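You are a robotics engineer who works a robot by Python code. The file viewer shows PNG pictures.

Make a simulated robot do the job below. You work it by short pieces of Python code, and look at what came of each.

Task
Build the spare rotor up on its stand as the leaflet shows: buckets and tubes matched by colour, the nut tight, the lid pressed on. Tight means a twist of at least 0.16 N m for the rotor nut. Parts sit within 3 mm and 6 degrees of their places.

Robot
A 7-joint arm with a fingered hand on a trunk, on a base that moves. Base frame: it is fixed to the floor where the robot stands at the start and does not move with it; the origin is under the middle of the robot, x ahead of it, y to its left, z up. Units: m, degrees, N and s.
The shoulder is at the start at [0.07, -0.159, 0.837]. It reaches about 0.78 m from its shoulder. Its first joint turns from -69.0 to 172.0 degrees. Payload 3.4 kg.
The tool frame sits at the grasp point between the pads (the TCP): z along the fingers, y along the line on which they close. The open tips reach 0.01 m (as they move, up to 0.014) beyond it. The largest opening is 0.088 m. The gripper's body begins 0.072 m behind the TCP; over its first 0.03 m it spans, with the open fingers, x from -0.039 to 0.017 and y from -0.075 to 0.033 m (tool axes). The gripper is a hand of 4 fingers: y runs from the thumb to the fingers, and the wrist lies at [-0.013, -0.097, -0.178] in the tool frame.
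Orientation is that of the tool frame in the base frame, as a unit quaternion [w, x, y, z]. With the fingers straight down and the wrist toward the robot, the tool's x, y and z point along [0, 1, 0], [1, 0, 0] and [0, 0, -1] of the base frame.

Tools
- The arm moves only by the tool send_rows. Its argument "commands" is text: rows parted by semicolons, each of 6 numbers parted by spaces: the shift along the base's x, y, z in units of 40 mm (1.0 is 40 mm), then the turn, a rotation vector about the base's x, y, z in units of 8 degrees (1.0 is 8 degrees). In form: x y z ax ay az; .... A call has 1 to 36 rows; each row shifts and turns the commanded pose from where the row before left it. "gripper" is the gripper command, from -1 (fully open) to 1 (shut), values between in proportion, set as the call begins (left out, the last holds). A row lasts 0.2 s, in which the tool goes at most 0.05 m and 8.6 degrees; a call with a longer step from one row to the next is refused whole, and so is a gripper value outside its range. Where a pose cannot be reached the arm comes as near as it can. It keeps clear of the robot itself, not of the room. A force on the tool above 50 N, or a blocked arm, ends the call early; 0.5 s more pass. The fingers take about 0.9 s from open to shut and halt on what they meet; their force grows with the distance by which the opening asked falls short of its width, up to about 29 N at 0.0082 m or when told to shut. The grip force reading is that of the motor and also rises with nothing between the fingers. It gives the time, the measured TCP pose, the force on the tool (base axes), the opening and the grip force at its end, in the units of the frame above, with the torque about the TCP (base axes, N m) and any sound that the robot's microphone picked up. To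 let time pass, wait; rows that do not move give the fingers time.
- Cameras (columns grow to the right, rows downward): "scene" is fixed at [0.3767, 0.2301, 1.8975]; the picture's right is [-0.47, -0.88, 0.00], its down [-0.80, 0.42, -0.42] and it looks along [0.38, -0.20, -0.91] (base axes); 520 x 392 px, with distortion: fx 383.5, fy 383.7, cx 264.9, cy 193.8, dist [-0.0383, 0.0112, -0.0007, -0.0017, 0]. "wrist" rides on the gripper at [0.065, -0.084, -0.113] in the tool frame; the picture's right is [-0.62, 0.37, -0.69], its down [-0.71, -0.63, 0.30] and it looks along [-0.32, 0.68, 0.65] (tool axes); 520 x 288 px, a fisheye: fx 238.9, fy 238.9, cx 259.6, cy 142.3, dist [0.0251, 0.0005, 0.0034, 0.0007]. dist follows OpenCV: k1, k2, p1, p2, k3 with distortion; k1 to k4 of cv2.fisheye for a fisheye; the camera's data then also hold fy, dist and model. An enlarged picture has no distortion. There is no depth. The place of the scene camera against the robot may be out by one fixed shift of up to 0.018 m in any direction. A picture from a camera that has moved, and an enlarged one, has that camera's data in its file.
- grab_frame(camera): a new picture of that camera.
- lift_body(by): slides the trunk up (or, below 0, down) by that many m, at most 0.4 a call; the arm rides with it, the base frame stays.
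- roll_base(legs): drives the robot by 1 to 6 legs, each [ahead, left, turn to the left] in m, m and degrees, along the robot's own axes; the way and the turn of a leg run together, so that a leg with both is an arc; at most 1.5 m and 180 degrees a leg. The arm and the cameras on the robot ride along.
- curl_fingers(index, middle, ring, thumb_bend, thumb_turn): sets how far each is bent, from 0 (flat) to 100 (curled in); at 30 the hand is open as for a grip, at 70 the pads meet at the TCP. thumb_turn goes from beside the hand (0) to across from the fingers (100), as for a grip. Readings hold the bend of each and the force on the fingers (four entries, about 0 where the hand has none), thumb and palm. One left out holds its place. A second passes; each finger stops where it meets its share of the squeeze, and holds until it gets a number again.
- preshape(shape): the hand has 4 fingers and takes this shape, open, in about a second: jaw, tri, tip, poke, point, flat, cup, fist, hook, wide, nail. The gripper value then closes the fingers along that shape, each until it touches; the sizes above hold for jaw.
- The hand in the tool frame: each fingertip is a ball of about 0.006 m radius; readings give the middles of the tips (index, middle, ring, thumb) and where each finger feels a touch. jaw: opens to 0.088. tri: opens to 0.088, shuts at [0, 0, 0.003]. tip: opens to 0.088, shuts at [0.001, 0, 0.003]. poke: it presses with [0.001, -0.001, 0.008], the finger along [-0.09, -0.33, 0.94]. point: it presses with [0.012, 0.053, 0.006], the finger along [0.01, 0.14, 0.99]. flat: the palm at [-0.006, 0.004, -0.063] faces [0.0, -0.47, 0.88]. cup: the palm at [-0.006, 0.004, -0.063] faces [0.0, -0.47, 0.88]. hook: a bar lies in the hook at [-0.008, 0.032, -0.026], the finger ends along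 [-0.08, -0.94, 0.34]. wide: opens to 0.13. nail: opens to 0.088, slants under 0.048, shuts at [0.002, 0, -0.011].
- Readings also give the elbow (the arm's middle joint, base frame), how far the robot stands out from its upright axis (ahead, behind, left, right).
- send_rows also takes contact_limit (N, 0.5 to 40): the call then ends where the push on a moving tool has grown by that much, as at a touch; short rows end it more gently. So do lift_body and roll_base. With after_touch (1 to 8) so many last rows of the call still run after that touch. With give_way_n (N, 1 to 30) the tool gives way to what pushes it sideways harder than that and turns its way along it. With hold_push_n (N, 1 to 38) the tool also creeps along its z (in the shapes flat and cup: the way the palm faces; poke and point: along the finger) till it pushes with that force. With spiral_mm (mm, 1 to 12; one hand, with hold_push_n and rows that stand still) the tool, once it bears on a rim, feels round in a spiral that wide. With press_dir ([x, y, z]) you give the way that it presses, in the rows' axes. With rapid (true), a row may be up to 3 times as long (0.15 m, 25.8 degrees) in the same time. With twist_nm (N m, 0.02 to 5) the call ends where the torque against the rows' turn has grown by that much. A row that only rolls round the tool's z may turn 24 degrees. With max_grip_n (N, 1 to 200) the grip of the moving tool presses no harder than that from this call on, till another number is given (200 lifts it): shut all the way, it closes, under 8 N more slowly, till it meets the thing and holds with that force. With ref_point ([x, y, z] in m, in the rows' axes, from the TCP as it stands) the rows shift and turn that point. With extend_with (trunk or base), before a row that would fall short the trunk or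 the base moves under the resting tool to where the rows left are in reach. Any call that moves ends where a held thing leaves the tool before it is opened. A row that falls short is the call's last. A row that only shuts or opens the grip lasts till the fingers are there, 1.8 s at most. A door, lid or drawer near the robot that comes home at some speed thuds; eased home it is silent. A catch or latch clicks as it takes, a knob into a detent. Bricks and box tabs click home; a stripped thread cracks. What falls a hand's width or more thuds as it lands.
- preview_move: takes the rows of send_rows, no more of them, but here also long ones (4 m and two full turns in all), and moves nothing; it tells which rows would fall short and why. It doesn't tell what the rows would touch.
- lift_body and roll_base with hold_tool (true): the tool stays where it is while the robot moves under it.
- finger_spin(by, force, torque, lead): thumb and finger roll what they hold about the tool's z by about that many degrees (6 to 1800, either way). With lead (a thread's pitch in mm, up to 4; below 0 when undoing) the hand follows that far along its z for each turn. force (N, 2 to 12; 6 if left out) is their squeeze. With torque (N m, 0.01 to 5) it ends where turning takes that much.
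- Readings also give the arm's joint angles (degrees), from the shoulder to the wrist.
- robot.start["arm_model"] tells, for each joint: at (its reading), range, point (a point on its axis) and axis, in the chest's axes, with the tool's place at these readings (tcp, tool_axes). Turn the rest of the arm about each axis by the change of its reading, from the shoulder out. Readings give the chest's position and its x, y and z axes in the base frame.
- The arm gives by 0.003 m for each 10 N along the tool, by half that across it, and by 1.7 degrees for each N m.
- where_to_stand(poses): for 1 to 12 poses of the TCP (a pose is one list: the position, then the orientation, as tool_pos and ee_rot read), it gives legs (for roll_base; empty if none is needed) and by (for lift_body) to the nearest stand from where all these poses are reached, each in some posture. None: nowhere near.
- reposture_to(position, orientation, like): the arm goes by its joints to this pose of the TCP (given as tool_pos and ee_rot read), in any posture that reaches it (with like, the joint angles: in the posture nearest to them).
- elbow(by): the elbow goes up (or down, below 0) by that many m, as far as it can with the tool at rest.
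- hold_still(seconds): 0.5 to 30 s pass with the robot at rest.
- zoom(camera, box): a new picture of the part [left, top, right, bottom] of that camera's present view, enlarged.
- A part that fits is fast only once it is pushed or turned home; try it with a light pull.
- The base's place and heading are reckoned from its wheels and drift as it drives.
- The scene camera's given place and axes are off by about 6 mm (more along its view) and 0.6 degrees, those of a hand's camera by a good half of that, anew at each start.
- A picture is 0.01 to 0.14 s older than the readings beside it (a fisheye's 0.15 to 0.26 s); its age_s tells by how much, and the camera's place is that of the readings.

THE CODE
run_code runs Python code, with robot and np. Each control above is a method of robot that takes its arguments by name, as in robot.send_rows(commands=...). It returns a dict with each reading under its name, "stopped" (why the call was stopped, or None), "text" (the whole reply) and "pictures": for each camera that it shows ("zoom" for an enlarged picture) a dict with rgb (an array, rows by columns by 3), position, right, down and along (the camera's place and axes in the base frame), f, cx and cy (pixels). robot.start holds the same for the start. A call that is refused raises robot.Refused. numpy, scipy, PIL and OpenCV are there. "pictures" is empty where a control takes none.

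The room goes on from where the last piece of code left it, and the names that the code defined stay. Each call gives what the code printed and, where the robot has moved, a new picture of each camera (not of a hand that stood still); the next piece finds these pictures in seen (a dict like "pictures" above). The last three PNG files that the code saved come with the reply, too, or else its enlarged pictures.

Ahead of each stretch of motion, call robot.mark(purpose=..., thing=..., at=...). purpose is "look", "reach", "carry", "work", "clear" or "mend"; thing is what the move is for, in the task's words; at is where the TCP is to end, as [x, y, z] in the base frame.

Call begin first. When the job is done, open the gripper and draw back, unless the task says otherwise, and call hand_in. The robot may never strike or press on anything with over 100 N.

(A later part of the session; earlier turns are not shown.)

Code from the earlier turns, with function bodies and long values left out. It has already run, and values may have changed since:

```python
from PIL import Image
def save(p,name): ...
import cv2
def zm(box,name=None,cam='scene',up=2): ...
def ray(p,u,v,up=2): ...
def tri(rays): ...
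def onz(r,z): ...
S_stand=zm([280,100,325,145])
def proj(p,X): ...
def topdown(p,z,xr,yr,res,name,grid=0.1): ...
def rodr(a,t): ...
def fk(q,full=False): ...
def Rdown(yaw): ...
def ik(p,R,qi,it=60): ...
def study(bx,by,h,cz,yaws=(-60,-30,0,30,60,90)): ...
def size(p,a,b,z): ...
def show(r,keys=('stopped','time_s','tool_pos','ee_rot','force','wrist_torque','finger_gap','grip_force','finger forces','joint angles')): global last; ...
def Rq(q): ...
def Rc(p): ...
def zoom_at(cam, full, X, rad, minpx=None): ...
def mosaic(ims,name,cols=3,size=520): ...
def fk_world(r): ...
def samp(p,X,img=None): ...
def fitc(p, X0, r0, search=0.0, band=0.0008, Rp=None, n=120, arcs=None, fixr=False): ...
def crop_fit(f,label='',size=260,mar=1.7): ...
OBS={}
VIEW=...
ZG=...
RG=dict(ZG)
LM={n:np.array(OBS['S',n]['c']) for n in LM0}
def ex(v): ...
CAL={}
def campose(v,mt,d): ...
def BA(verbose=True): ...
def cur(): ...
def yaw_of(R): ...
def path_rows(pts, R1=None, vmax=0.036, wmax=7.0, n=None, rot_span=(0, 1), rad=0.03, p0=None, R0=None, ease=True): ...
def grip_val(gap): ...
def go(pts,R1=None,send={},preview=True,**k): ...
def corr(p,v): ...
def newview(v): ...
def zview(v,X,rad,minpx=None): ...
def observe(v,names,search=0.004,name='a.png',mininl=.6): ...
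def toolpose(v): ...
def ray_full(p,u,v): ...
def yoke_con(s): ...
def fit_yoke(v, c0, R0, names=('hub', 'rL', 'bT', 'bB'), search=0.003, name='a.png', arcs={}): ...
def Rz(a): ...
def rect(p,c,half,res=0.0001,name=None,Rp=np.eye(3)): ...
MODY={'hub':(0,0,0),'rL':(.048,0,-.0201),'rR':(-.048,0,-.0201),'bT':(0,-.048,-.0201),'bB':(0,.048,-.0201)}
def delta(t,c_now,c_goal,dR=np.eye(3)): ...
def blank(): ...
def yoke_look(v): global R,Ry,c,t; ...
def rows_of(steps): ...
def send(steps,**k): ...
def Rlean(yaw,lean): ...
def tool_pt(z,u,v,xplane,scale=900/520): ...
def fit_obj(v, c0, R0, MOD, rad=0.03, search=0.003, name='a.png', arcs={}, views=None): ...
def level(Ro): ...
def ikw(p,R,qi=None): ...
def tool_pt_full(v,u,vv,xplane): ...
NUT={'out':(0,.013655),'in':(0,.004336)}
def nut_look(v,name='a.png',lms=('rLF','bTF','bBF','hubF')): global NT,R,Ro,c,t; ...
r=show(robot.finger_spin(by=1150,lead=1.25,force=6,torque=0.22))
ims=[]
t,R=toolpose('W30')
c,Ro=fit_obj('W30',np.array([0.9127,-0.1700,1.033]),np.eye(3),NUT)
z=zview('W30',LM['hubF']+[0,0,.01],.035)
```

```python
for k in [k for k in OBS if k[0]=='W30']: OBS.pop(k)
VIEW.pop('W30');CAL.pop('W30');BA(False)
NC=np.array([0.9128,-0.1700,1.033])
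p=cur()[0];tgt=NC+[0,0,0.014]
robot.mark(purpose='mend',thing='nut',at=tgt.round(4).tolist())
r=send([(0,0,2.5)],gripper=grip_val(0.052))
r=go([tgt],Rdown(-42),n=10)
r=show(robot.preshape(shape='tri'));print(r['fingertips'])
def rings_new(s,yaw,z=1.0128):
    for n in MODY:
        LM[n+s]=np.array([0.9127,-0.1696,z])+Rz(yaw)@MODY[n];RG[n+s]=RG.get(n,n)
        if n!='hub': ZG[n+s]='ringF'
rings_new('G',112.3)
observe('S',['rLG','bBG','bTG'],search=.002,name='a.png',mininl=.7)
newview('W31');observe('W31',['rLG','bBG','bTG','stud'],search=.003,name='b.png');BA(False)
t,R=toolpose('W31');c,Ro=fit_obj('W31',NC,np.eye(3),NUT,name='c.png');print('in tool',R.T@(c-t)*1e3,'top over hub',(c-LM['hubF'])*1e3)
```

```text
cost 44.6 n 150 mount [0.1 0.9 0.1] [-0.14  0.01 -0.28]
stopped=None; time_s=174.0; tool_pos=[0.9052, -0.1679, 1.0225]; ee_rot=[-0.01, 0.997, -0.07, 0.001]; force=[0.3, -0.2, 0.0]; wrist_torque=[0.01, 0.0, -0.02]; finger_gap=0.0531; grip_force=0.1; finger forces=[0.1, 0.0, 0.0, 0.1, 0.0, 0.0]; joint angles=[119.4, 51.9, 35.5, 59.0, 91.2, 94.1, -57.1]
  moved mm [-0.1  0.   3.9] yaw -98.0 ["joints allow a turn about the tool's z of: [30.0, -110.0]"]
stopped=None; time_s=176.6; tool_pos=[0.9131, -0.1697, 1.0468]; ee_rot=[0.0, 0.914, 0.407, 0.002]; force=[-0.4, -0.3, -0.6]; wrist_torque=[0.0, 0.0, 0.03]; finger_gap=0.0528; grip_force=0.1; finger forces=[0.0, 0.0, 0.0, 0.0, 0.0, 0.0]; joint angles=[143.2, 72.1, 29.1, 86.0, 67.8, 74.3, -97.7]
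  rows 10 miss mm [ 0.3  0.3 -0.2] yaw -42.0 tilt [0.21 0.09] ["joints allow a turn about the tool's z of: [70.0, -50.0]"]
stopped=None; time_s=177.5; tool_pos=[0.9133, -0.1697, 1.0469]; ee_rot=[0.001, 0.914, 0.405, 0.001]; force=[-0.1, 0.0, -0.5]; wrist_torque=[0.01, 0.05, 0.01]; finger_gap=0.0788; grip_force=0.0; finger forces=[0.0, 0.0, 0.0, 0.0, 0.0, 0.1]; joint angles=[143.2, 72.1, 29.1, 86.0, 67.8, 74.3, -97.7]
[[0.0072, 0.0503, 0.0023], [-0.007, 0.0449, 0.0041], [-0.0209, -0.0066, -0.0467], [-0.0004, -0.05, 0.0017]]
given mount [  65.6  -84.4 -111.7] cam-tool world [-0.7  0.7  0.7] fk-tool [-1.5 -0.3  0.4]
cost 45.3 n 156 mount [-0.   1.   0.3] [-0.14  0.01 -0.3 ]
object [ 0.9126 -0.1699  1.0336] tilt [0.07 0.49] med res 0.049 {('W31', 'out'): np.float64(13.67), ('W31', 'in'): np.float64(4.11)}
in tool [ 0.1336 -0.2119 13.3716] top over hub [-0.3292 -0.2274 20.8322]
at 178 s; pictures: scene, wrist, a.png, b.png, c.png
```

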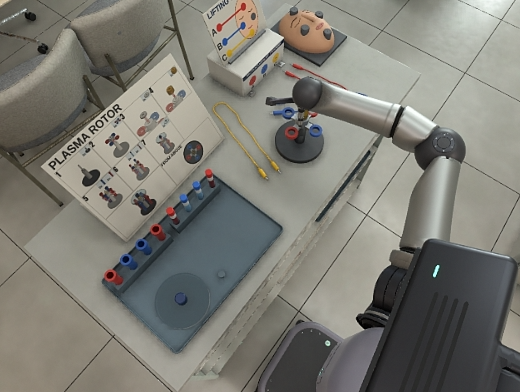

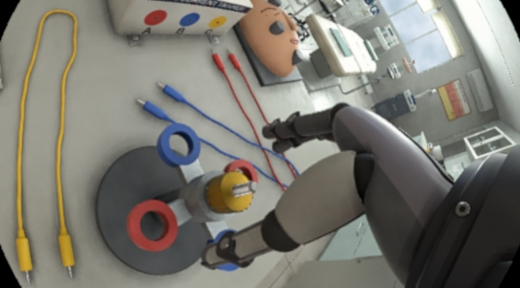

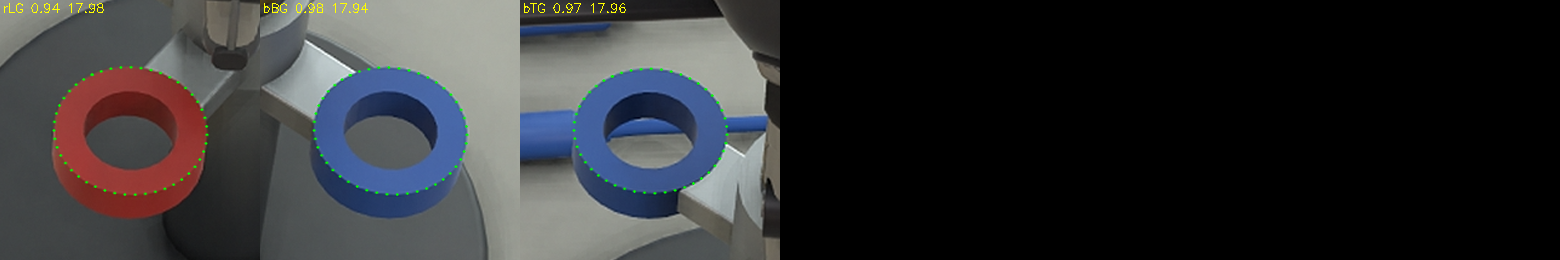

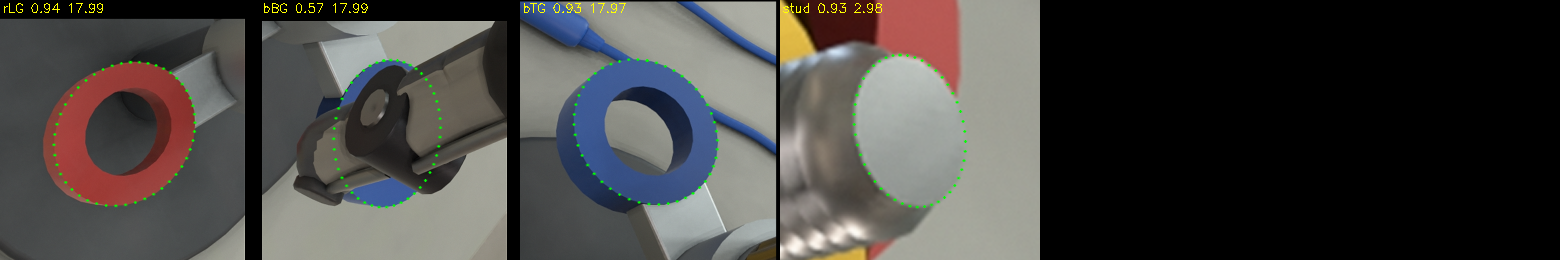

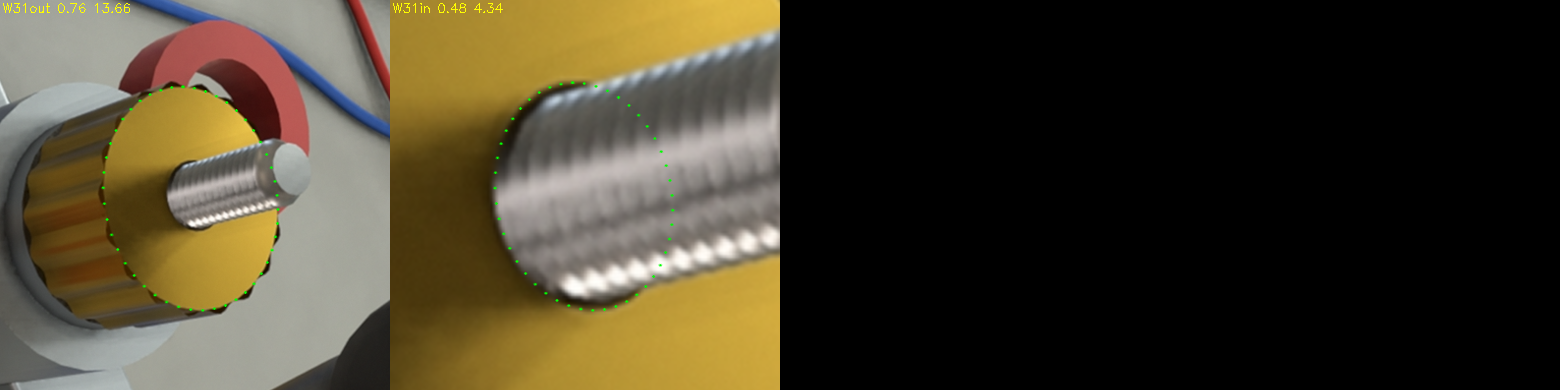

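```python
tn=c-R@np.array([0,0,-0.0042]);tgt=cur()[0]+tn-t
robot.mark(purpose='reach',thing='nut',at=tgt.round(4).tolist())
r=go([tgt],None,n=4,send=dict(gripper=grip_val(0.042),contact_limit=4))
r=send([(0,0,0)]*3,gripper=1,max_grip_n=200);print(r['fingertips'])
NT=(np.array([0,0,-.004]),np.diag([1,-1,-1.]))
newview('W32');observe('W32',['rLG','bTG','stud'],search=.003,name=None);BA(False)
t,R=toolpose('W32');c,Ro=fit_obj('W32',c,np.eye(3),NUT,name='c.png');print('in tool',R.T@(c-t)*1e3,'top over hub',(c-LM['hubF'])*1e3)
```

```text
stopped=None; time_s=179.4; tool_pos=[0.9117, -0.1688, 1.03]; ee_rot=[0.002, 0.913, 0.407, 0.002]; force=[0.2, 0.9, -0.5]; wrist_torque=[0.0, 0.0, 0.01]; finger_gap=0.0411; grip_force=0.1; finger forces=[0.0, 0.0, 0.0, 0.0, 0.1, 0.0]; joint angles=[141.6, 72.5, 28.3, 86.8, 66.7, 72.5, -95.8]
  rows 4 miss mm [-1.6  0.7  0.7] yaw -41.9 tilt [ 0.3  -0.12] ["joints allow a turn about the tool's z of: [80.0, -50.0]"]
stopped=None; time_s=181.3; tool_pos=[0.9121, -0.1685, 1.0298]; ee_rot=[0.002, 0.913, 0.407, 0.002]; force=[-0.2, -1.2, -0.8]; wrist_torque=[-0.03, -0.03, -0.03]; finger_gap=0.0217; grip_force=19.7; finger forces=[9.3, 11.5, 0.0, 0.0, 18.1, 0.0]; joint angles=[141.4, 72.4, 28.3, 86.7, 66.8, 72.4, -95.7]
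  moved mm [ 0.4  0.3 -0.2] yaw -41.9 ['mean force: [-0.14, -0.46, 0.23]', 'touch: [[0.0051, 0.0139, 0.0033], [-0.0052, 0.0144, 0.0046], -, [-0.0002, -0.0137, 0.0022]]', "joints allow a turn about the tool's z of: [80.0, -50.0]"]
[[0.0071, 0.017, 0.0037], [-0.0065, 0.0174, 0.0029], [-0.0208, -0.0058, -0.051], [0.0, -0.0166, 0.0021]]
given mount [  64.8  -82.3 -111.3] cam-tool world [ 0.4 -1.4  0.3] fk-tool [-1.5 -1.6 -0.4]
cost 46.7 n 159 mount [-0.1  1.1  0.7] [-0.14  0.01 -0.31]
object [ 0.913  -0.1707  1.0323] tilt [-0.27  0.9 ] med res 0.048 {('W32', 'out'): np.float64(13.66), ('W32', 'in'): np.float64(4.24)}
in tool [ 0.1494  1.7917 -3.0099] top over hub [-0.077  -1.0846 19.8512]
at 181 s; pictures: scene, wrist, c.png
```

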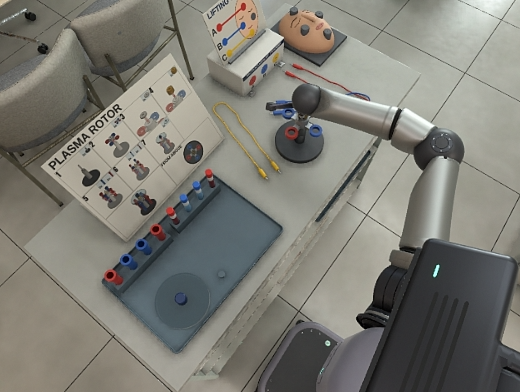

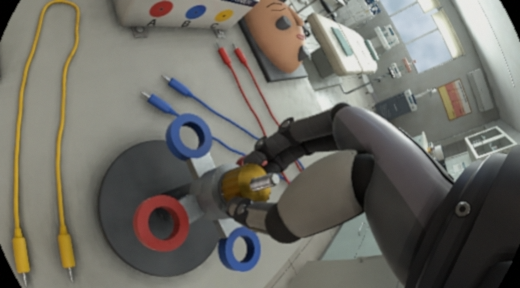

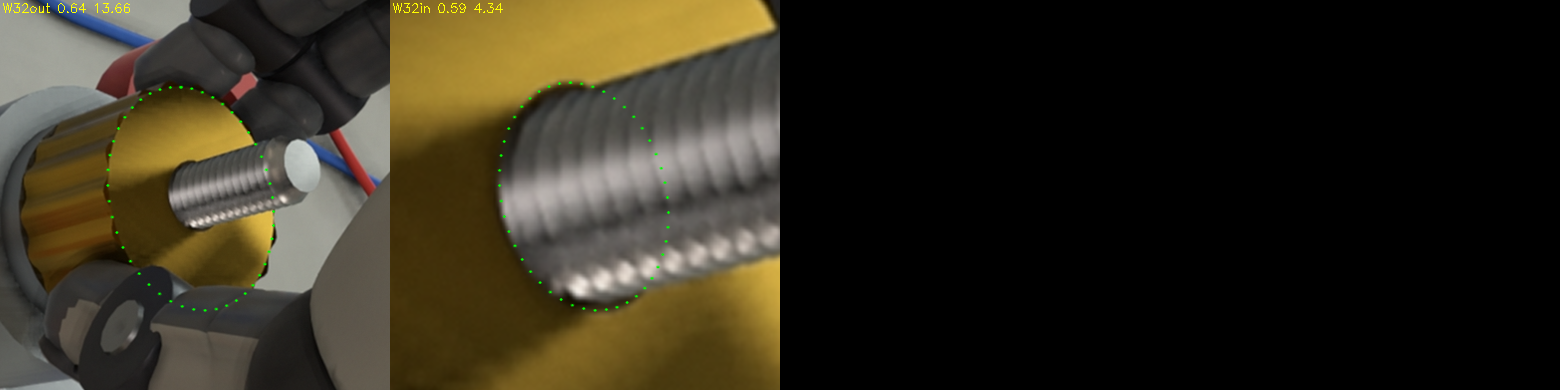

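```python
ref=(np.array([0.9127,-0.1699,t[2]])-t);print(ref)
robot.mark(purpose='work',thing='nut',at=last['tool_pos'])
def knurl(v):
    # phase of the nut's knurls in the room (degrees), from the top rim
    z=zview(v,c,.025);th=np.radians(np.arange(0,360,.5));V,ok=samp(z,c+.0141*np.stack([np.cos(th),np.sin(th),0*th],1));return th,V,z
K0=knurl('W32')
r=send([(0,0,0,0,0,-2)]*18,twist_nm=0.22,ref_point=ref.round(4).tolist());print(r['fingertips'])
r=show(robot.hold_still(seconds=0.5));print(r['text'])
newview('W33');K1=knurl('W33')
for n in ('rLG','bBG'):
    f=fitc(zview('S',LM[n],.028),LM[n],.018,search=.004);print(n,((f['c']-LM[n])*1e3).round(2),round(f['inl'],2))
mosaic([rect(K0[2],c,.026),rect(K1[2],c,.026)],'a.png',2)
```

```text
[ 0.0011 -0.0002  0.    ]
stopped=stopped in row 15: the torque grew by the amount asked; the commanded pose is now the measured one; time_s=186.6; tool_pos=[0.9071, -0.1715, 1.0295]; ee_rot=[0.004, 0.983, 0.185, -0.003]; force=[-9.5, -1.5, 2.8]; wrist_torque=[-0.05, -0.03, 0.12]; finger_gap=0.0177; grip_force=29.0; finger forces=[15.9, 8.2, 0.0, 0.1, 24.5, 0.1]; joint angles=[131.6, 60.7, 30.3, 76.5, 77.2, 83.1, -74.1]
  moved mm [-5.  -3.  -0.3] yaw -68.7 ['touch: [[0.0066, 0.0156, 0.0038], [-0.0032, 0.0062, 0.0051], -, [0.0064, -0.0118, 0.0013]]', "joints allow a turn about the tool's z of: [50.0, -80.0]", 'stopped in row 15: the torque grew by the amount asked; the commanded pose is now the measured one']
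[[0.0065, 0.0174, 0.0026], [-0.007, 0.0089, 0.0013], [-0.0205, -0.0043, -0.0553], [0.0049, -0.0148, 0.0012]]
stopped=None; time_s=187.2; tool_pos=[0.907, -0.1715, 1.0294]; ee_rot=[0.004, 0.983, 0.185, -0.004]; force=[-10.6, -1.4, 2.3]; wrist_torque=[-0.07, 0.03, 0.18]; finger_gap=0.0179; grip_force=29.0; finger forces=[16.0, 8.4, 0.1, 0.0, 24.0, 0.1]; joint angles=[131.6, 60.8, 30.2, 76.6, 77.2, 83.1, -74.2]
time_s: 187.2
tool_pos: [0.907, -0.1715, 1.0294]
ee_rot: [0.004, 0.983, 0.185, -0.004]
force: [-10.6, -1.4, 2.3]
mean force: [-10.09, -2.0, 2.18]
wrist_torque: [-0.07, 0.03, 0.18]
finger_gap: 0.0179
grip_force: 29.0
shape: tri
bend: [59.0, 70.0, 100.0, 59.0, 99.0]
finger forces: [16.0, 8.4, 0.1, 0.0, 24.0, 0.1]
fingertips: [[0.0043, 0.0185, 0.0026], [-0.0082, 0.0082, 0.001], [-0.0205, -0.0043, -0.0553], [0.004, -0.0151, 0.001]]
touch: [[0.0044, 0.0151, 0.0031], [-0.004, 0.0061, 0.0046], -, [0.0052, -0.0115, 0.0005]]
joint angles: [131.6, 60.8, 30.2, 76.6, 77.2, 83.1, -74.2]
elbow: [0.6032, -0.202, 1.2732]
trunk travel left (down, up): [-0.816, 0.024]
robot x, y, heading: [0.242, 0.0605, 27.6]
stands out: [0.578, 0.245, 0.262, 0.554]
chest position: [0.2414, 0.0559, 1.193]
chest axes: [[0.8864, 0.4628, 0.0023], [-0.4628, 0.8864, 0.0008], [-0.0017, -0.0017, 1.0]]
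given mount [  65.2  -86.2 -112.2] cam-tool world [-1.3  2.4  1.2] fk-tool [-1.5 -0.2  0.8]
rLG [2.78 0.52 0.  ] 0.89
bBG [ 3.38 -0.02  0.  ] 0.94
at 187 s; pictures: scene, wrist, a.png
```

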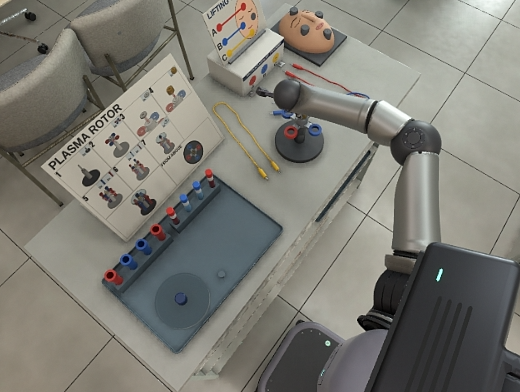

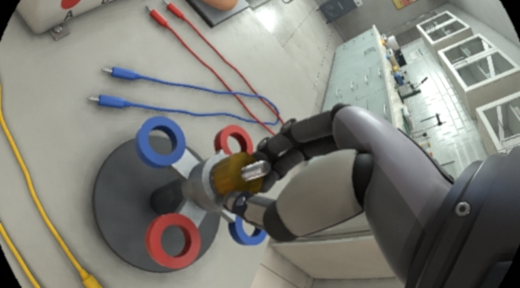

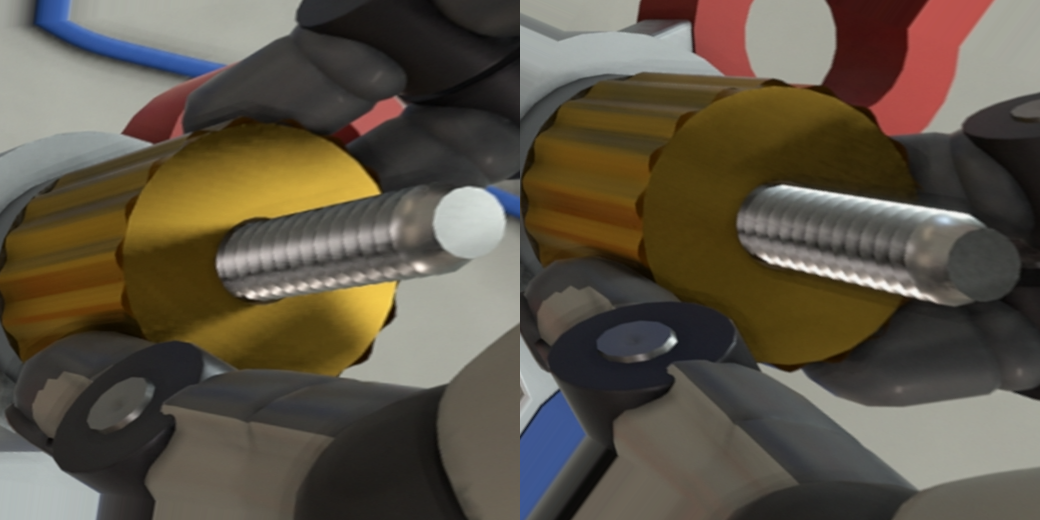

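```python
X=np.array([*LM['post'][:2],0.896]);z=zview('S',X,.1);f=fitc(z,X+[.0013,-.0009,0],.074,search=.004,n=200);print('base',f['c'],f['r'],'before [0.9139 -0.1708] 0.07399 (older calibration)')
zo=corr(S_stand,'S')
A=rect(z,X,.09,.0002);B=rect(zo,X,.09,.0002)
Image.fromarray(np.hstack([B,A])).save('a.png')
Image.fromarray(np.stack([A[...,1],B[...,1],B[...,1]],-1)).save('b.png')
c1,R1_=fit_yoke('W33',np.array([0.9150,-0.1696,1.0135]),Rz(112),names=('rL','bT','rLi','bTi','rR'),name='c.png',search=.004)
```

```text
base [ 0.9144 -0.1707  0.896 ] 0.07380442962261866 before [0.9139 -0.1708] 0.07399 (older calibration)
yoke [ 0.9164 -0.1695  1.0133] red axis 112.08 tilt [1.41 0.54] med res 0.045
at 187 s; pictures: a.png, b.png, c.png
```

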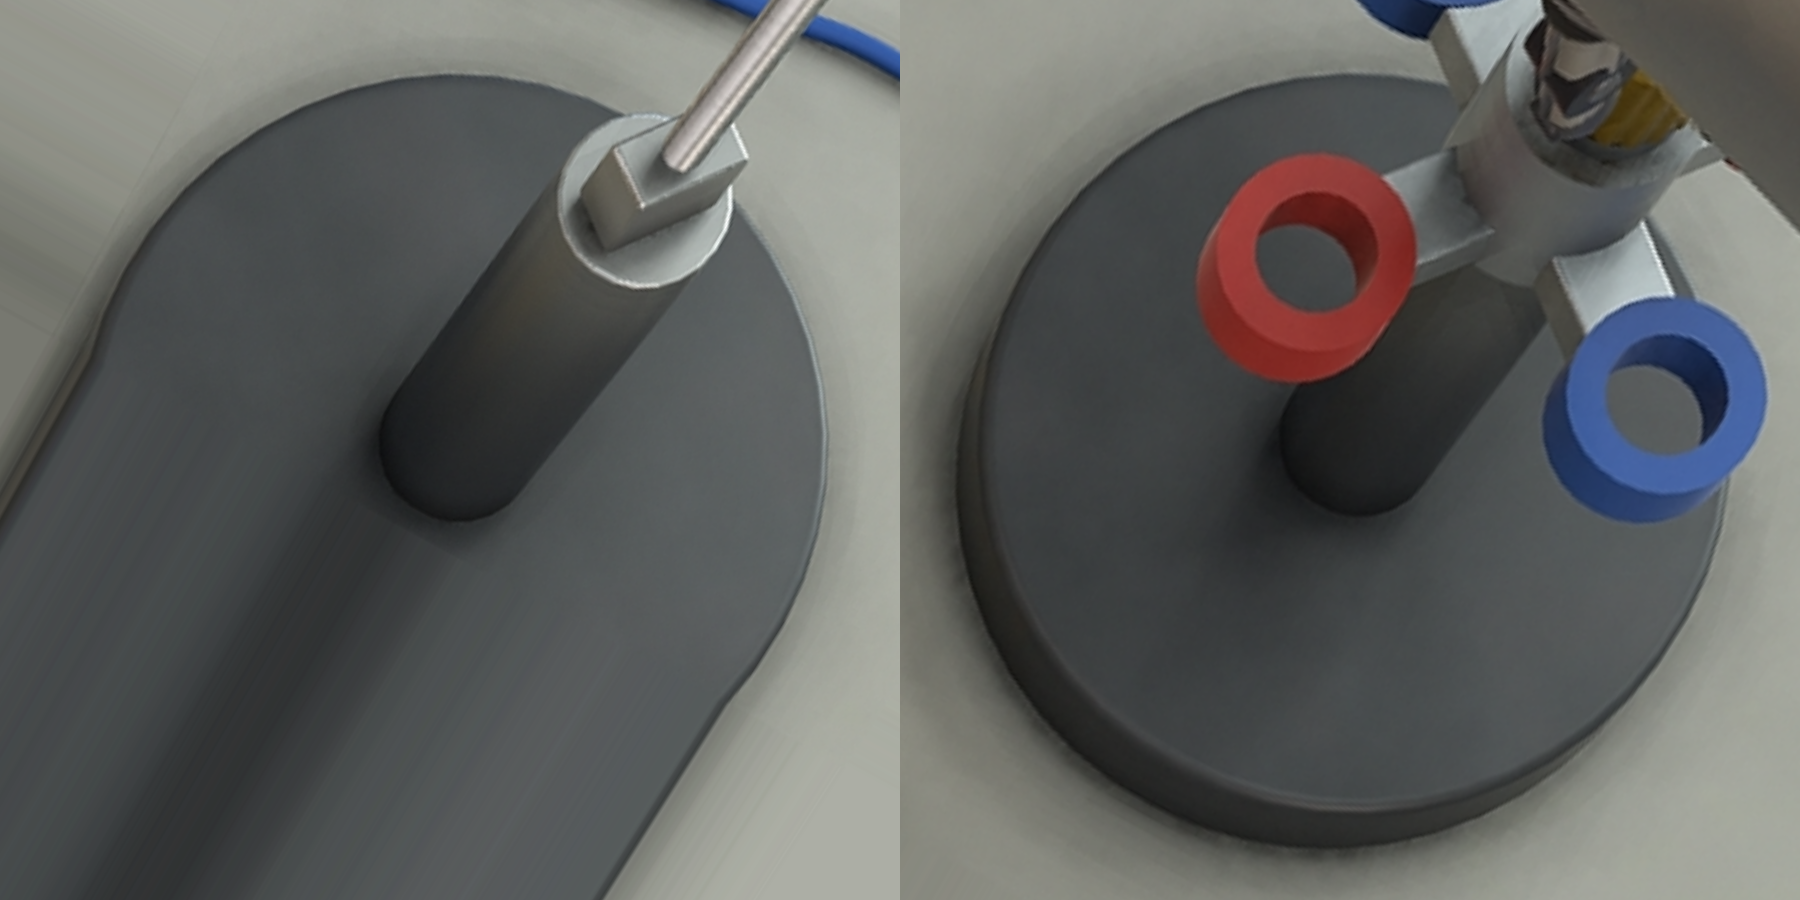

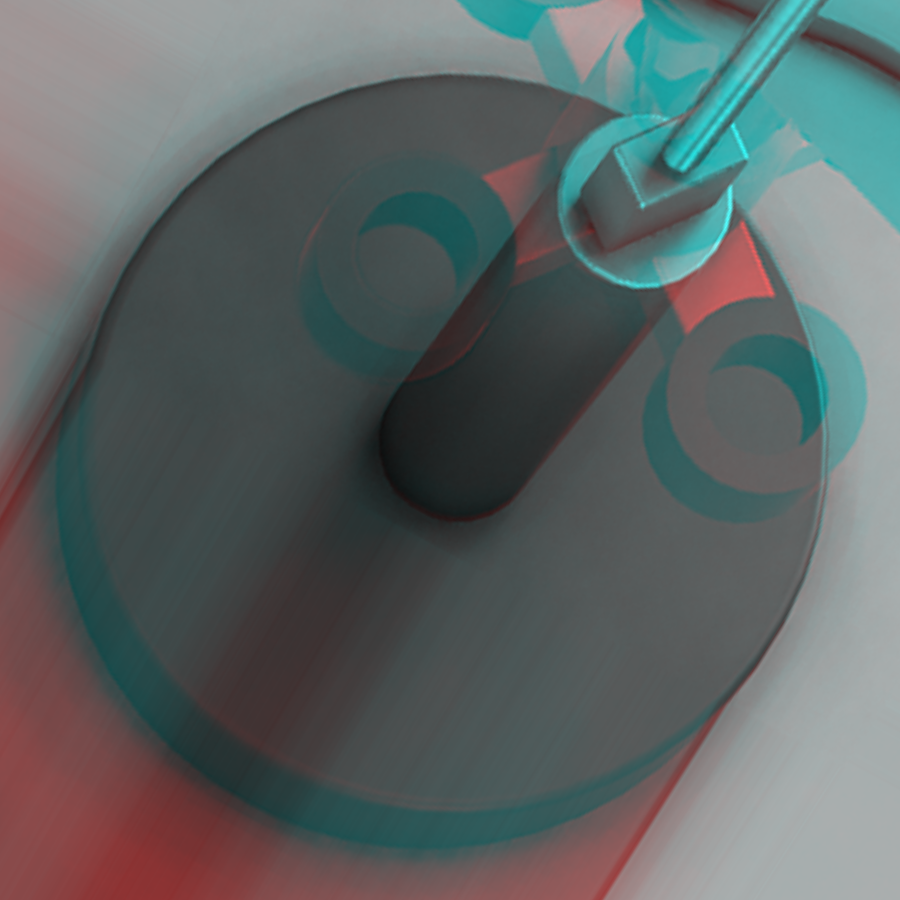

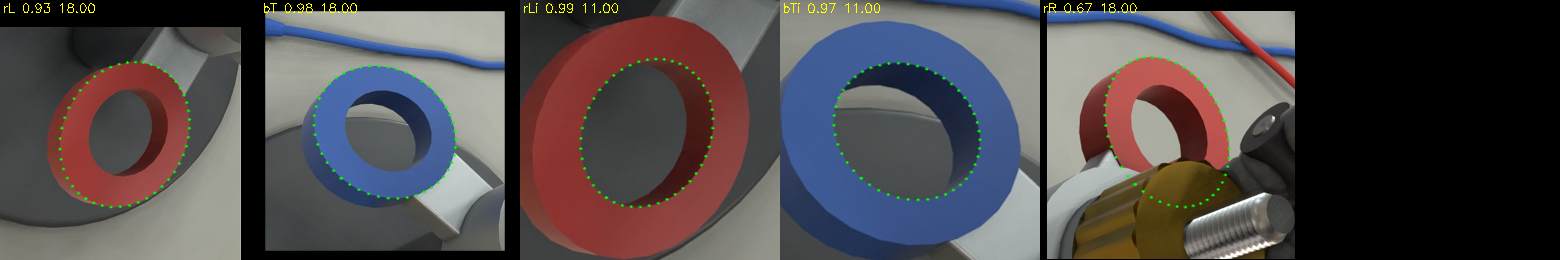

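```python
robot.mark(purpose='mend',thing='nut',at=(cur()[0]+[-.003,-.001,0]).round(4).tolist())
r=send([(-1,-0.3,-0.2)]*3,max_grip_n=12);print(r['fingertips'])
r=send([(0,0,0)],gripper=grip_val(0.050));print(r['fingertips'])
for n in ('rLG','bBG'):
    f=fitc(zview('S',LM[n],.028),LM[n],.018,search=.004);print(n,((f['c']-LM[n])*1e3).round(2),round(f['inl'],2))
newview('W34');c1,R1_=fit_yoke('W34',np.array([0.9128,-0.1696,1.0128]),Rz(112),names=('rL','bT','rLi','bTi'),name='c.png',search=.004)
t,R=toolpose('W34');c,Ro=fit_obj('W34',c1+[0,0,.0203],np.eye(3),NUT,name='a.png');print('in tool',R.T@(c-t)*1e3,'top over hub',(c-c1)*1e3)
K2=knurl('W34')
```

```text
stopped=None; time_s=188.4; tool_pos=[0.9048, -0.172, 1.0277]; ee_rot=[0.002, 0.983, 0.181, -0.002]; force=[-6.9, -1.4, 2.6]; wrist_torque=[0.04, 0.0, 0.02]; finger_gap=0.0209; grip_force=12.1; finger forces=[8.1, 2.5, 0.0, 0.0, 10.0, 0.1]; joint angles=[132.0, 61.3, 30.0, 77.3, 76.9, 83.3, -73.6]
  moved mm [-2.2 -0.5 -1.7] yaw -69.1 ['touch: [[0.0065, 0.014, 0.0038], [-0.0028, 0.0103, 0.0024], -, [0.0039, -0.0113, 0.0018]]', "joints allow a turn about the tool's z of: [50.0, -80.0]"]
[[0.0067, 0.0185, 0.0033], [-0.0072, 0.012, 0.0034], [-0.0205, -0.0043, -0.0553], [0.0022, -0.0159, 0.0015]]
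stopped=None; time_s=190.2; tool_pos=[0.9078, -0.171, 1.0271]; ee_rot=[0.002, 0.983, 0.181, -0.003]; force=[0.4, 0.0, -0.1]; wrist_torque=[-0.01, 0.02, -0.03]; finger_gap=0.0486; grip_force=0.1; finger forces=[0.1, 0.1, 0.0, 0.0, 0.0, 0.1]; joint angles=[132.2, 61.4, 30.0, 77.5, 76.8, 83.3, -73.5]
  moved mm [ 3.   1.  -0.6] yaw -69.1 ['mean force: [-1.72, -0.72, 0.6]', "joints allow a turn about the tool's z of: [50.0, -80.0]"]
[[0.0062, 0.0305, 0.0033], [-0.0081, 0.0307, 0.0035], [-0.0214, -0.0062, -0.0471], [0.0013, -0.0319, 0.0023]]
rLG [ 0.05 -0.    0.  ] 0.93
bBG [0.05 0.02 0.  ] 0.97
given mount [  63.8  -83.7 -111.8] cam-tool world [-1.6 -0.4  0.8] fk-tool [-1.1 -1.5  0.5]
yoke [ 0.9143 -0.1698  1.012 ] red axis 112.08 tilt [-0.05 -0.2 ] med res 0.038
object [ 0.9142 -0.1713  1.0311] tilt [-1.62  0.19] med res 0.028 {('W34', 'in'): np.float64(4.33)}
in tool [ 5.8212  2.5657 -4.08  ] top over hub [-0.1497 -1.5373 19.1887]
at 190 s; pictures: scene, wrist, c.png, a.png
```

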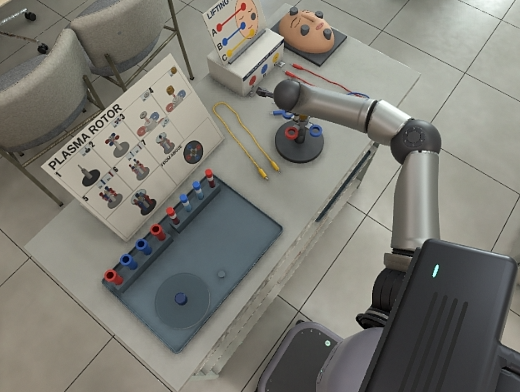

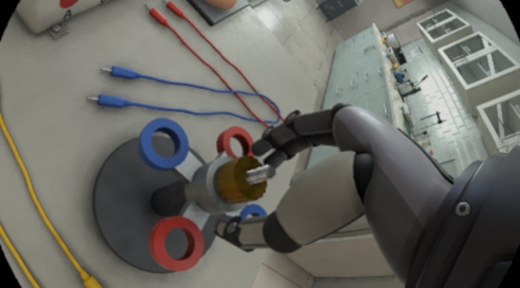

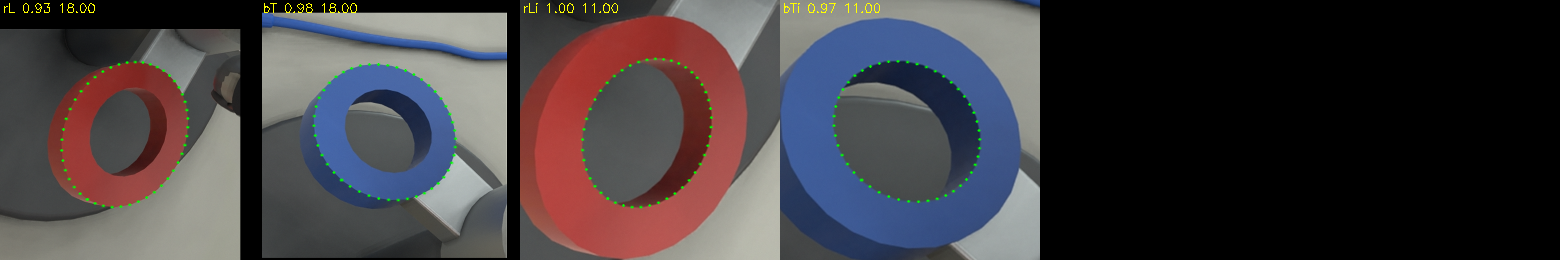

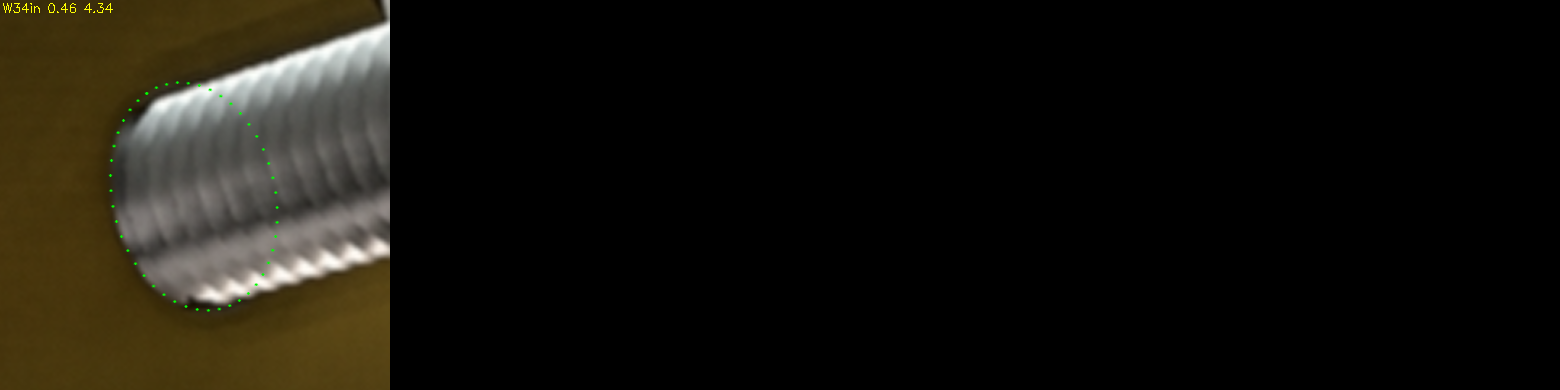

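```python
def unwrap(z,c0,arcs=None):
    f=fitc(z,c0,.013655,search=.003,band=.0004);cc=f['c'];s=f['r']/.013655
    th=np.radians(np.arange(0,360,.25));D=np.stack([np.cos(th),np.sin(th),0*th],1)
    top,_=samp(z,cc+s*np.linspace(.012,.016,60)[:,None,None]*D[None])
    side,_=samp(z,cc+s*(.0141*D[None]-np.linspace(0,.018,110)[:,None,None]*np.array([0,0,1.])))
    im=np.clip(np.vstack([top,side])*1.5,0,255).astype(np.uint8)
    for a in range(0,360,20): cv2.line(im,(a*4,0),(a*4,12),(0,255,0),1);cv2.putText(im,str(a),(a*4+2,12),0,.35,(255,255,255))
    print(cc,f['r'],f['inl']);return im
ims=[unwrap(K0[2],np.array([.9128,-.170,1.033])),unwrap(K2[2],np.array([.9143,-.170,1.0322]))]
Image.fromarray(np.vstack(ims)).save('a.png')
mosaic([K0[2],K2[2]],'b.png',2,700)
```

```text
[ 0.9128 -0.1701  1.033 ] 0.01369738711124392 0.725
[ 0.9143 -0.1705  1.0322] 0.013809960003934717 0.6083333333333333
at 190 s; pictures: a.png, b.png
```

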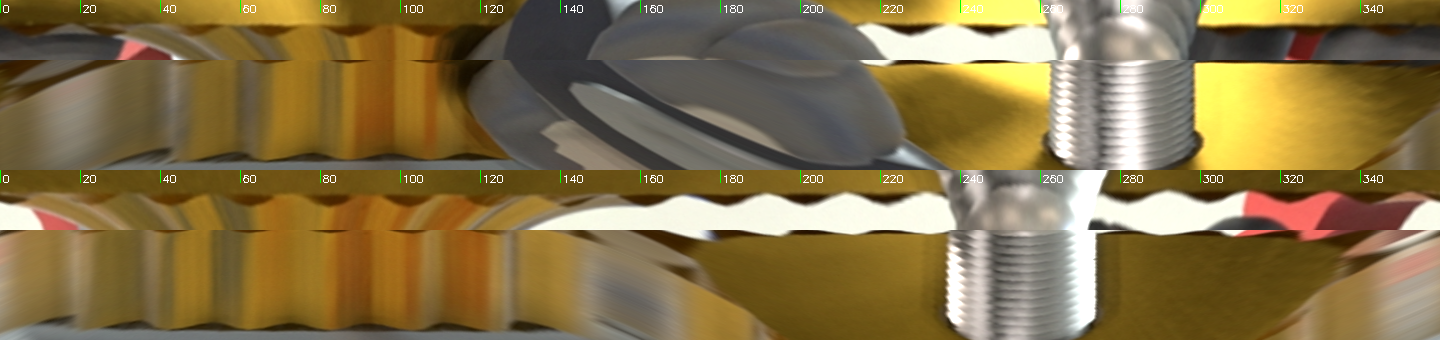

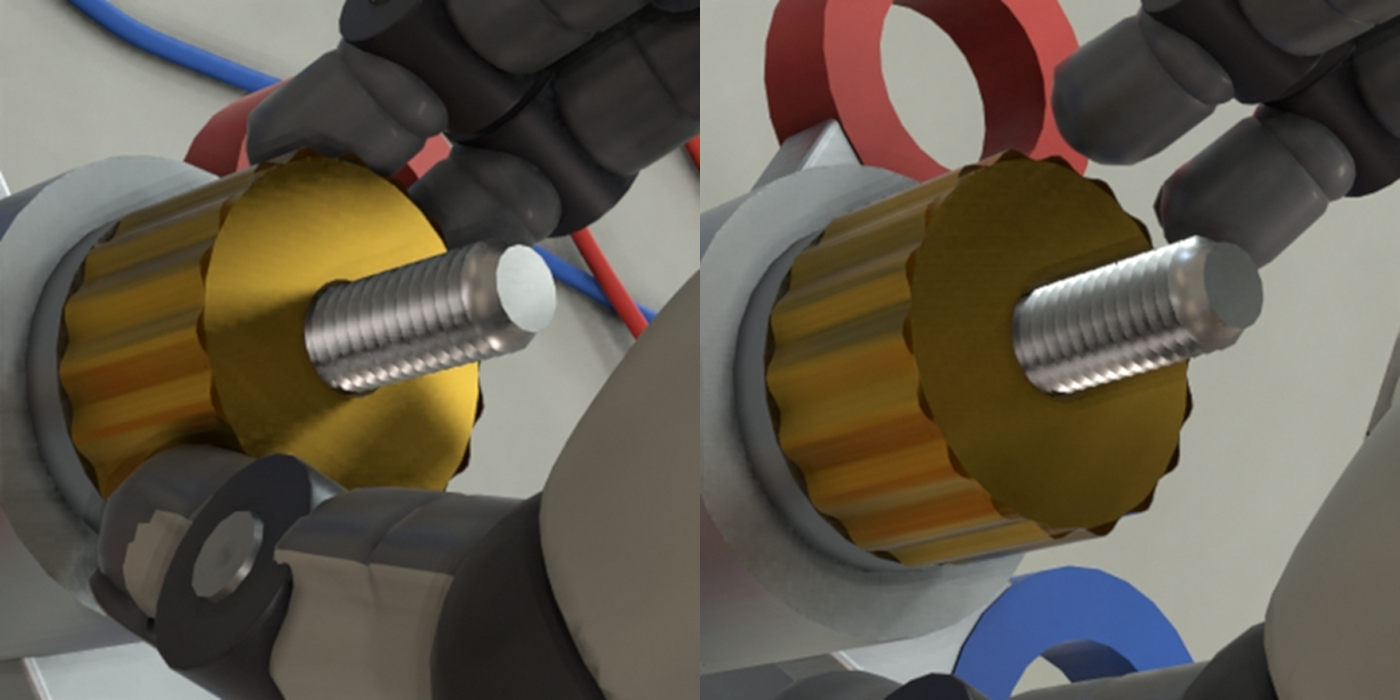

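```python
cn=c1+[0,0,.0202]
tn=cn-R@np.array([-0.0012,0.0003,-0.0042]);tgt=cur()[0]+tn-t;print(tn-t)
robot.mark(purpose='mend',thing='nut',at=tgt.round(4).tolist())
r=go([tgt],None,n=3)
r=send([(0,0,0)]*3,gripper=grip_val(0.017),max_grip_n=21);print(r['fingertips'])
newview('W35');c1,R1_=fit_yoke('W35',c1,Rz(112),names=('rL','bT','rLi','bTi'),name=None,search=.003)
t,R=toolpose('W35');print('nut axis in tool',R.T@(c1+[0,0,.0202]-t)*1e3)
```

```text
[0.0075 0.0019 0.0009]
stopped=None; time_s=191.2; tool_pos=[0.9162, -0.1687, 1.0271]; ee_rot=[0.002, 0.983, 0.181, -0.003]; force=[0.0, -0.9, 0.1]; wrist_torque=[-0.01, 0.01, 0.01]; finger_gap=0.0487; grip_force=0.0; finger forces=[0.0, 0.1, 0.0, 0.0, 0.0, 0.1]; joint angles=[129.7, 59.1, 30.9, 73.9, 78.6, 82.2, -74.7]
  rows 3 miss mm [ 0.9  0.4 -0.9] yaw -69.1 tilt [-0.3  -0.29] ["joints allow a turn about the tool's z of: [50.0, -80.0]"]
stopped=None; time_s=193.3; tool_pos=[0.9178, -0.1683, 1.0279]; ee_rot=[0.003, 0.983, 0.182, -0.003]; force=[3.5, 0.1, 0.6]; wrist_torque=[0.0, 0.03, -0.03]; finger_gap=0.02; grip_force=13.9; finger forces=[5.5, 9.5, 0.0, 0.0, 12.8, 0.0]; joint angles=[129.6, 59.0, 31.0, 73.7, 78.5, 82.2, -74.6]
  moved mm [1.6 0.4 0.8] yaw -69.0 ['mean force: [1.83, 0.12, 0.14]', 'touch: [[0.0036, 0.0097, 0.0031], [-0.0069, 0.0142, 0.0034], -, [0.0002, -0.012, 0.002]]', "joints allow a turn about the tool's z of: [50.0, -80.0]"]
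[[0.0072, 0.0119, 0.0031], [-0.0064, 0.018, 0.0024], [-0.0208, -0.0042, -0.0536], [0.0023, -0.0148, 0.0019]]
given mount [  66.9  -84.  -111.3] cam-tool world [1.1 0.9 0.3] fk-tool [-0.3 -0.8  0.2]
yoke [ 0.9128 -0.1709  1.0125] red axis 112.12 tilt [-0.02 -0.35] med res 0.041
nut axis in tool [-5.6567  0.6296 -4.7884]
at 193 s; pictures: scene, wrist, 416_zoom.png, 417_zoom.png, 418_zoom.png
```

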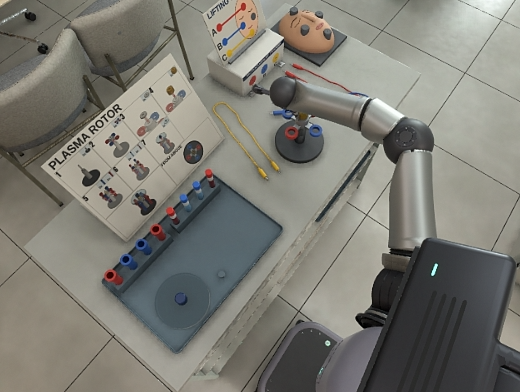

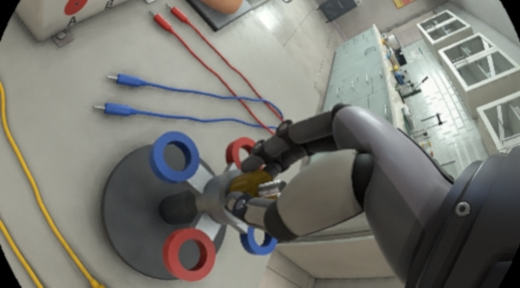

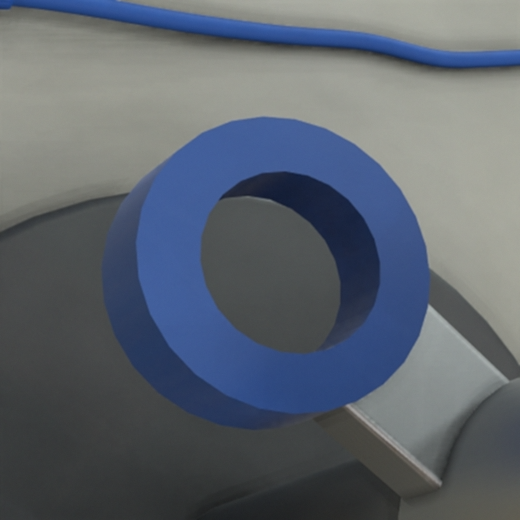

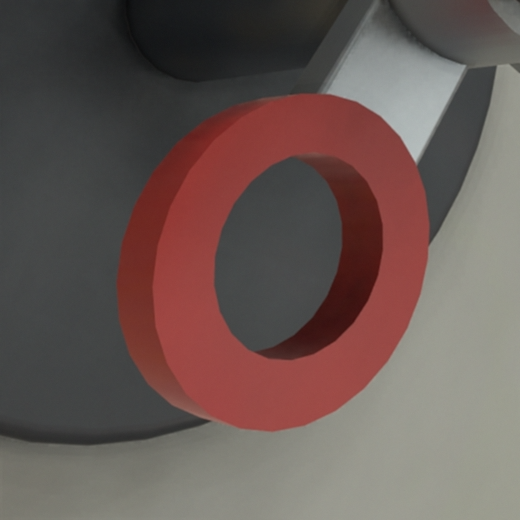

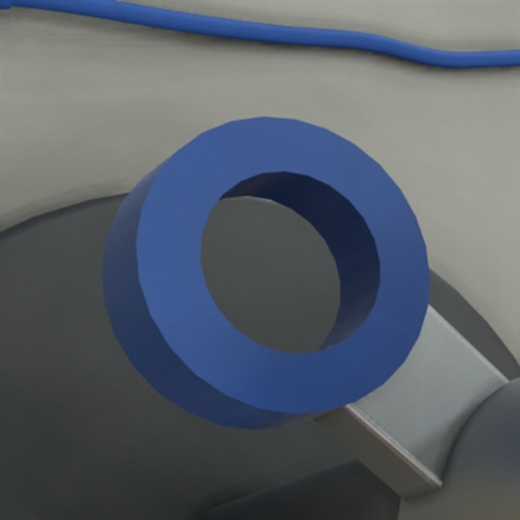

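```python
robot.mark(purpose='work',thing='nut',at=(cur()[0]+[-.0025,-.001,0]).round(4).tolist())
ref=-R[:,0]*0.0025;ref[2]=0
r=send([(-1.2,-0.45,0,0,0,0)]*2+[(0,0,0,0,0,-3)]*5+[(0,0,0)]*2,twist_nm=0.27,ref_point=ref.round(4).tolist(),gripper=grip_val(0.013),max_grip_n=22);print(r['fingertips'])
def nut_torque(v):
    global t,R,c1
    newview(v);c1,R1_=fit_yoke(v,c1,Rz(112),names=('rL','bT','rLi','bTi'),name=None,search=.003);blank()
    t,R=toolpose(v);d=t-(c1+R1_[:,2]*.0202);F=np.array(last.get('mean force',last['force']))
    print('nut axis in tool',R.T@(-d)*1e3,'torque about stud %.3f'%(last['wrist_torque'][2]+d[0]*F[1]-d[1]*F[0]))
nut_torque('W36')
```

```text
stopped=None; time_s=195.7; tool_pos=[0.9181, -0.1685, 1.0289]; ee_rot=[0.005, 0.998, 0.055, 0.002]; force=[10.1, -0.3, 2.6]; wrist_torque=[-0.01, -0.02, 0.14]; finger_gap=0.0176; grip_force=17.5; finger forces=[7.2, 13.9, 0.1, 0.0, 15.3, 0.0]; joint angles=[124.5, 54.1, 32.5, 65.7, 84.9, 88.0, -65.8]
  moved mm [ 0.3 -0.2  1. ] yaw -83.7 ['mean force: [10.6, 0.42, 2.47]', 'touch: [[0.0045, 0.0089, 0.0018], [-0.0077, 0.015, 0.0029], -, [-0.0019, -0.0123, 0.0021]]', "joints allow a turn about the tool's z of: [30.0, -90.0]"]
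[[0.0079, 0.0098, 0.0019], [-0.0063, 0.0181, 0.0032], [-0.0198, -0.0042, -0.055], [-0.0009, -0.0153, 0.0023]]
given mount [  65.8  -82.7 -112.6] cam-tool world [ 0.4 -0.8  1.6] fk-tool [-0.7  0.4 -0.2]
yoke [ 0.9113 -0.1707  1.0135] red axis 112.09 tilt [-1.09 -0.53] med res 0.039
nut axis in tool [-7.3605  1.6125 -4.8282] torque about stud 0.118
at 196 s; pictures: scene, wrist, a.png
```

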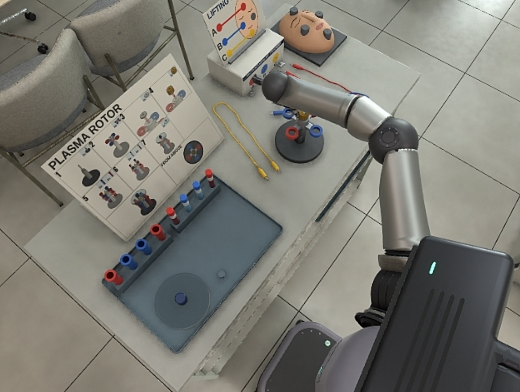

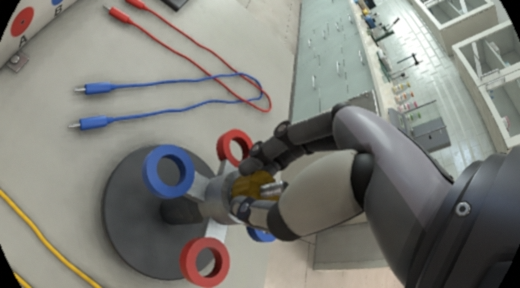

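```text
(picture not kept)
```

```python
robot.mark(purpose='mend',thing='nut',at=(cur()[0]+[-.002,0,0]).round(4).tolist())
r=send([(0,0,0)]*2,max_grip_n=8);print(r['fingertips'])
r=send([(0,0,0)],gripper=grip_val(0.046));print(r['fingertips'])
newview('W37');c1,R1_=fit_yoke('W37',np.array([0.9128,-0.1696,1.0128]),Rz(112),names=('rL','bT','rLi','bTi'),name=None,search=.004)
t,R=toolpose('W37');c=c1+[0,0,.0202];print('nut axis in tool',R.T@(c-t)*1e3)
K3=knurl('W37');ims=[ims[0],ims[1],unwrap(K3[2],c)];Image.fromarray(np.vstack(ims)).save('a.png');mosaic([K2[2],K3[2]],'b.png',2,700)
```

```text
stopped=None; time_s=196.8; tool_pos=[0.9177, -0.1687, 1.0275]; ee_rot=[0.004, 0.998, 0.055, 0.002]; force=[8.7, -0.9, 1.3]; wrist_torque=[-0.03, -0.02, 0.08]; finger_gap=0.02; grip_force=8.1; finger forces=[5.2, 6.1, 0.1, 0.0, 8.2, 0.0]; joint angles=[124.5, 54.2, 32.5, 65.8, 84.9, 88.1, -65.8]
  moved mm [-0.4 -0.2 -1.4] yaw -83.7 ['mean force: [10.68, -0.23, 1.99]', 'touch: [[0.0053, 0.0102, 0.0024], [-0.0064, 0.0154, 0.003], -, [-0.0016, -0.0126, 0.0021]]', "joints allow a turn about the tool's z of: [30.0, -90.0]"]
[[0.0068, 0.0133, 0.003], [-0.0064, 0.0181, 0.0026], [-0.0198, -0.0042, -0.055], [0.0002, -0.0174, 0.0023]]
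stopped=None; time_s=198.9; tool_pos=[0.9168, -0.1703, 1.0296]; ee_rot=[0.004, 0.998, 0.055, 0.001]; force=[0.5, -0.5, -0.7]; wrist_torque=[0.02, 0.01, 0.01]; finger_gap=0.0441; grip_force=0.1; finger forces=[0.1, 0.0, 0.0, 0.1, 0.1, 0.0]; joint angles=[123.9, 53.9, 32.6, 64.9, 85.3, 87.9, -66.3]
  moved mm [-0.9 -1.6  2.1] yaw -83.7 ['mean force: [0.94, -0.09, -0.05]', "joints allow a turn about the tool's z of: [30.0, -90.0]"]
[[0.0085, 0.0286, 0.0024], [-0.0076, 0.0289, 0.0041], [-0.021, -0.0065, -0.0477], [0.0002, -0.0291, 0.0009]]
given mount [  65.4  -84.1 -110.3] cam-tool world [-0.2  0.5 -0.7] fk-tool [-0.6  0.7  0.9]
yoke [ 0.9132 -0.1706  1.0137] red axis 112.14 tilt [-0.21 -0.14] med res 0.039
nut axis in tool [-3.582  -0.1001 -4.2896]
[ 0.9132 -0.1713  1.0339] 0.013911016635830765 0.6
at 199 s; pictures: scene, wrist, a.png, b.png
```

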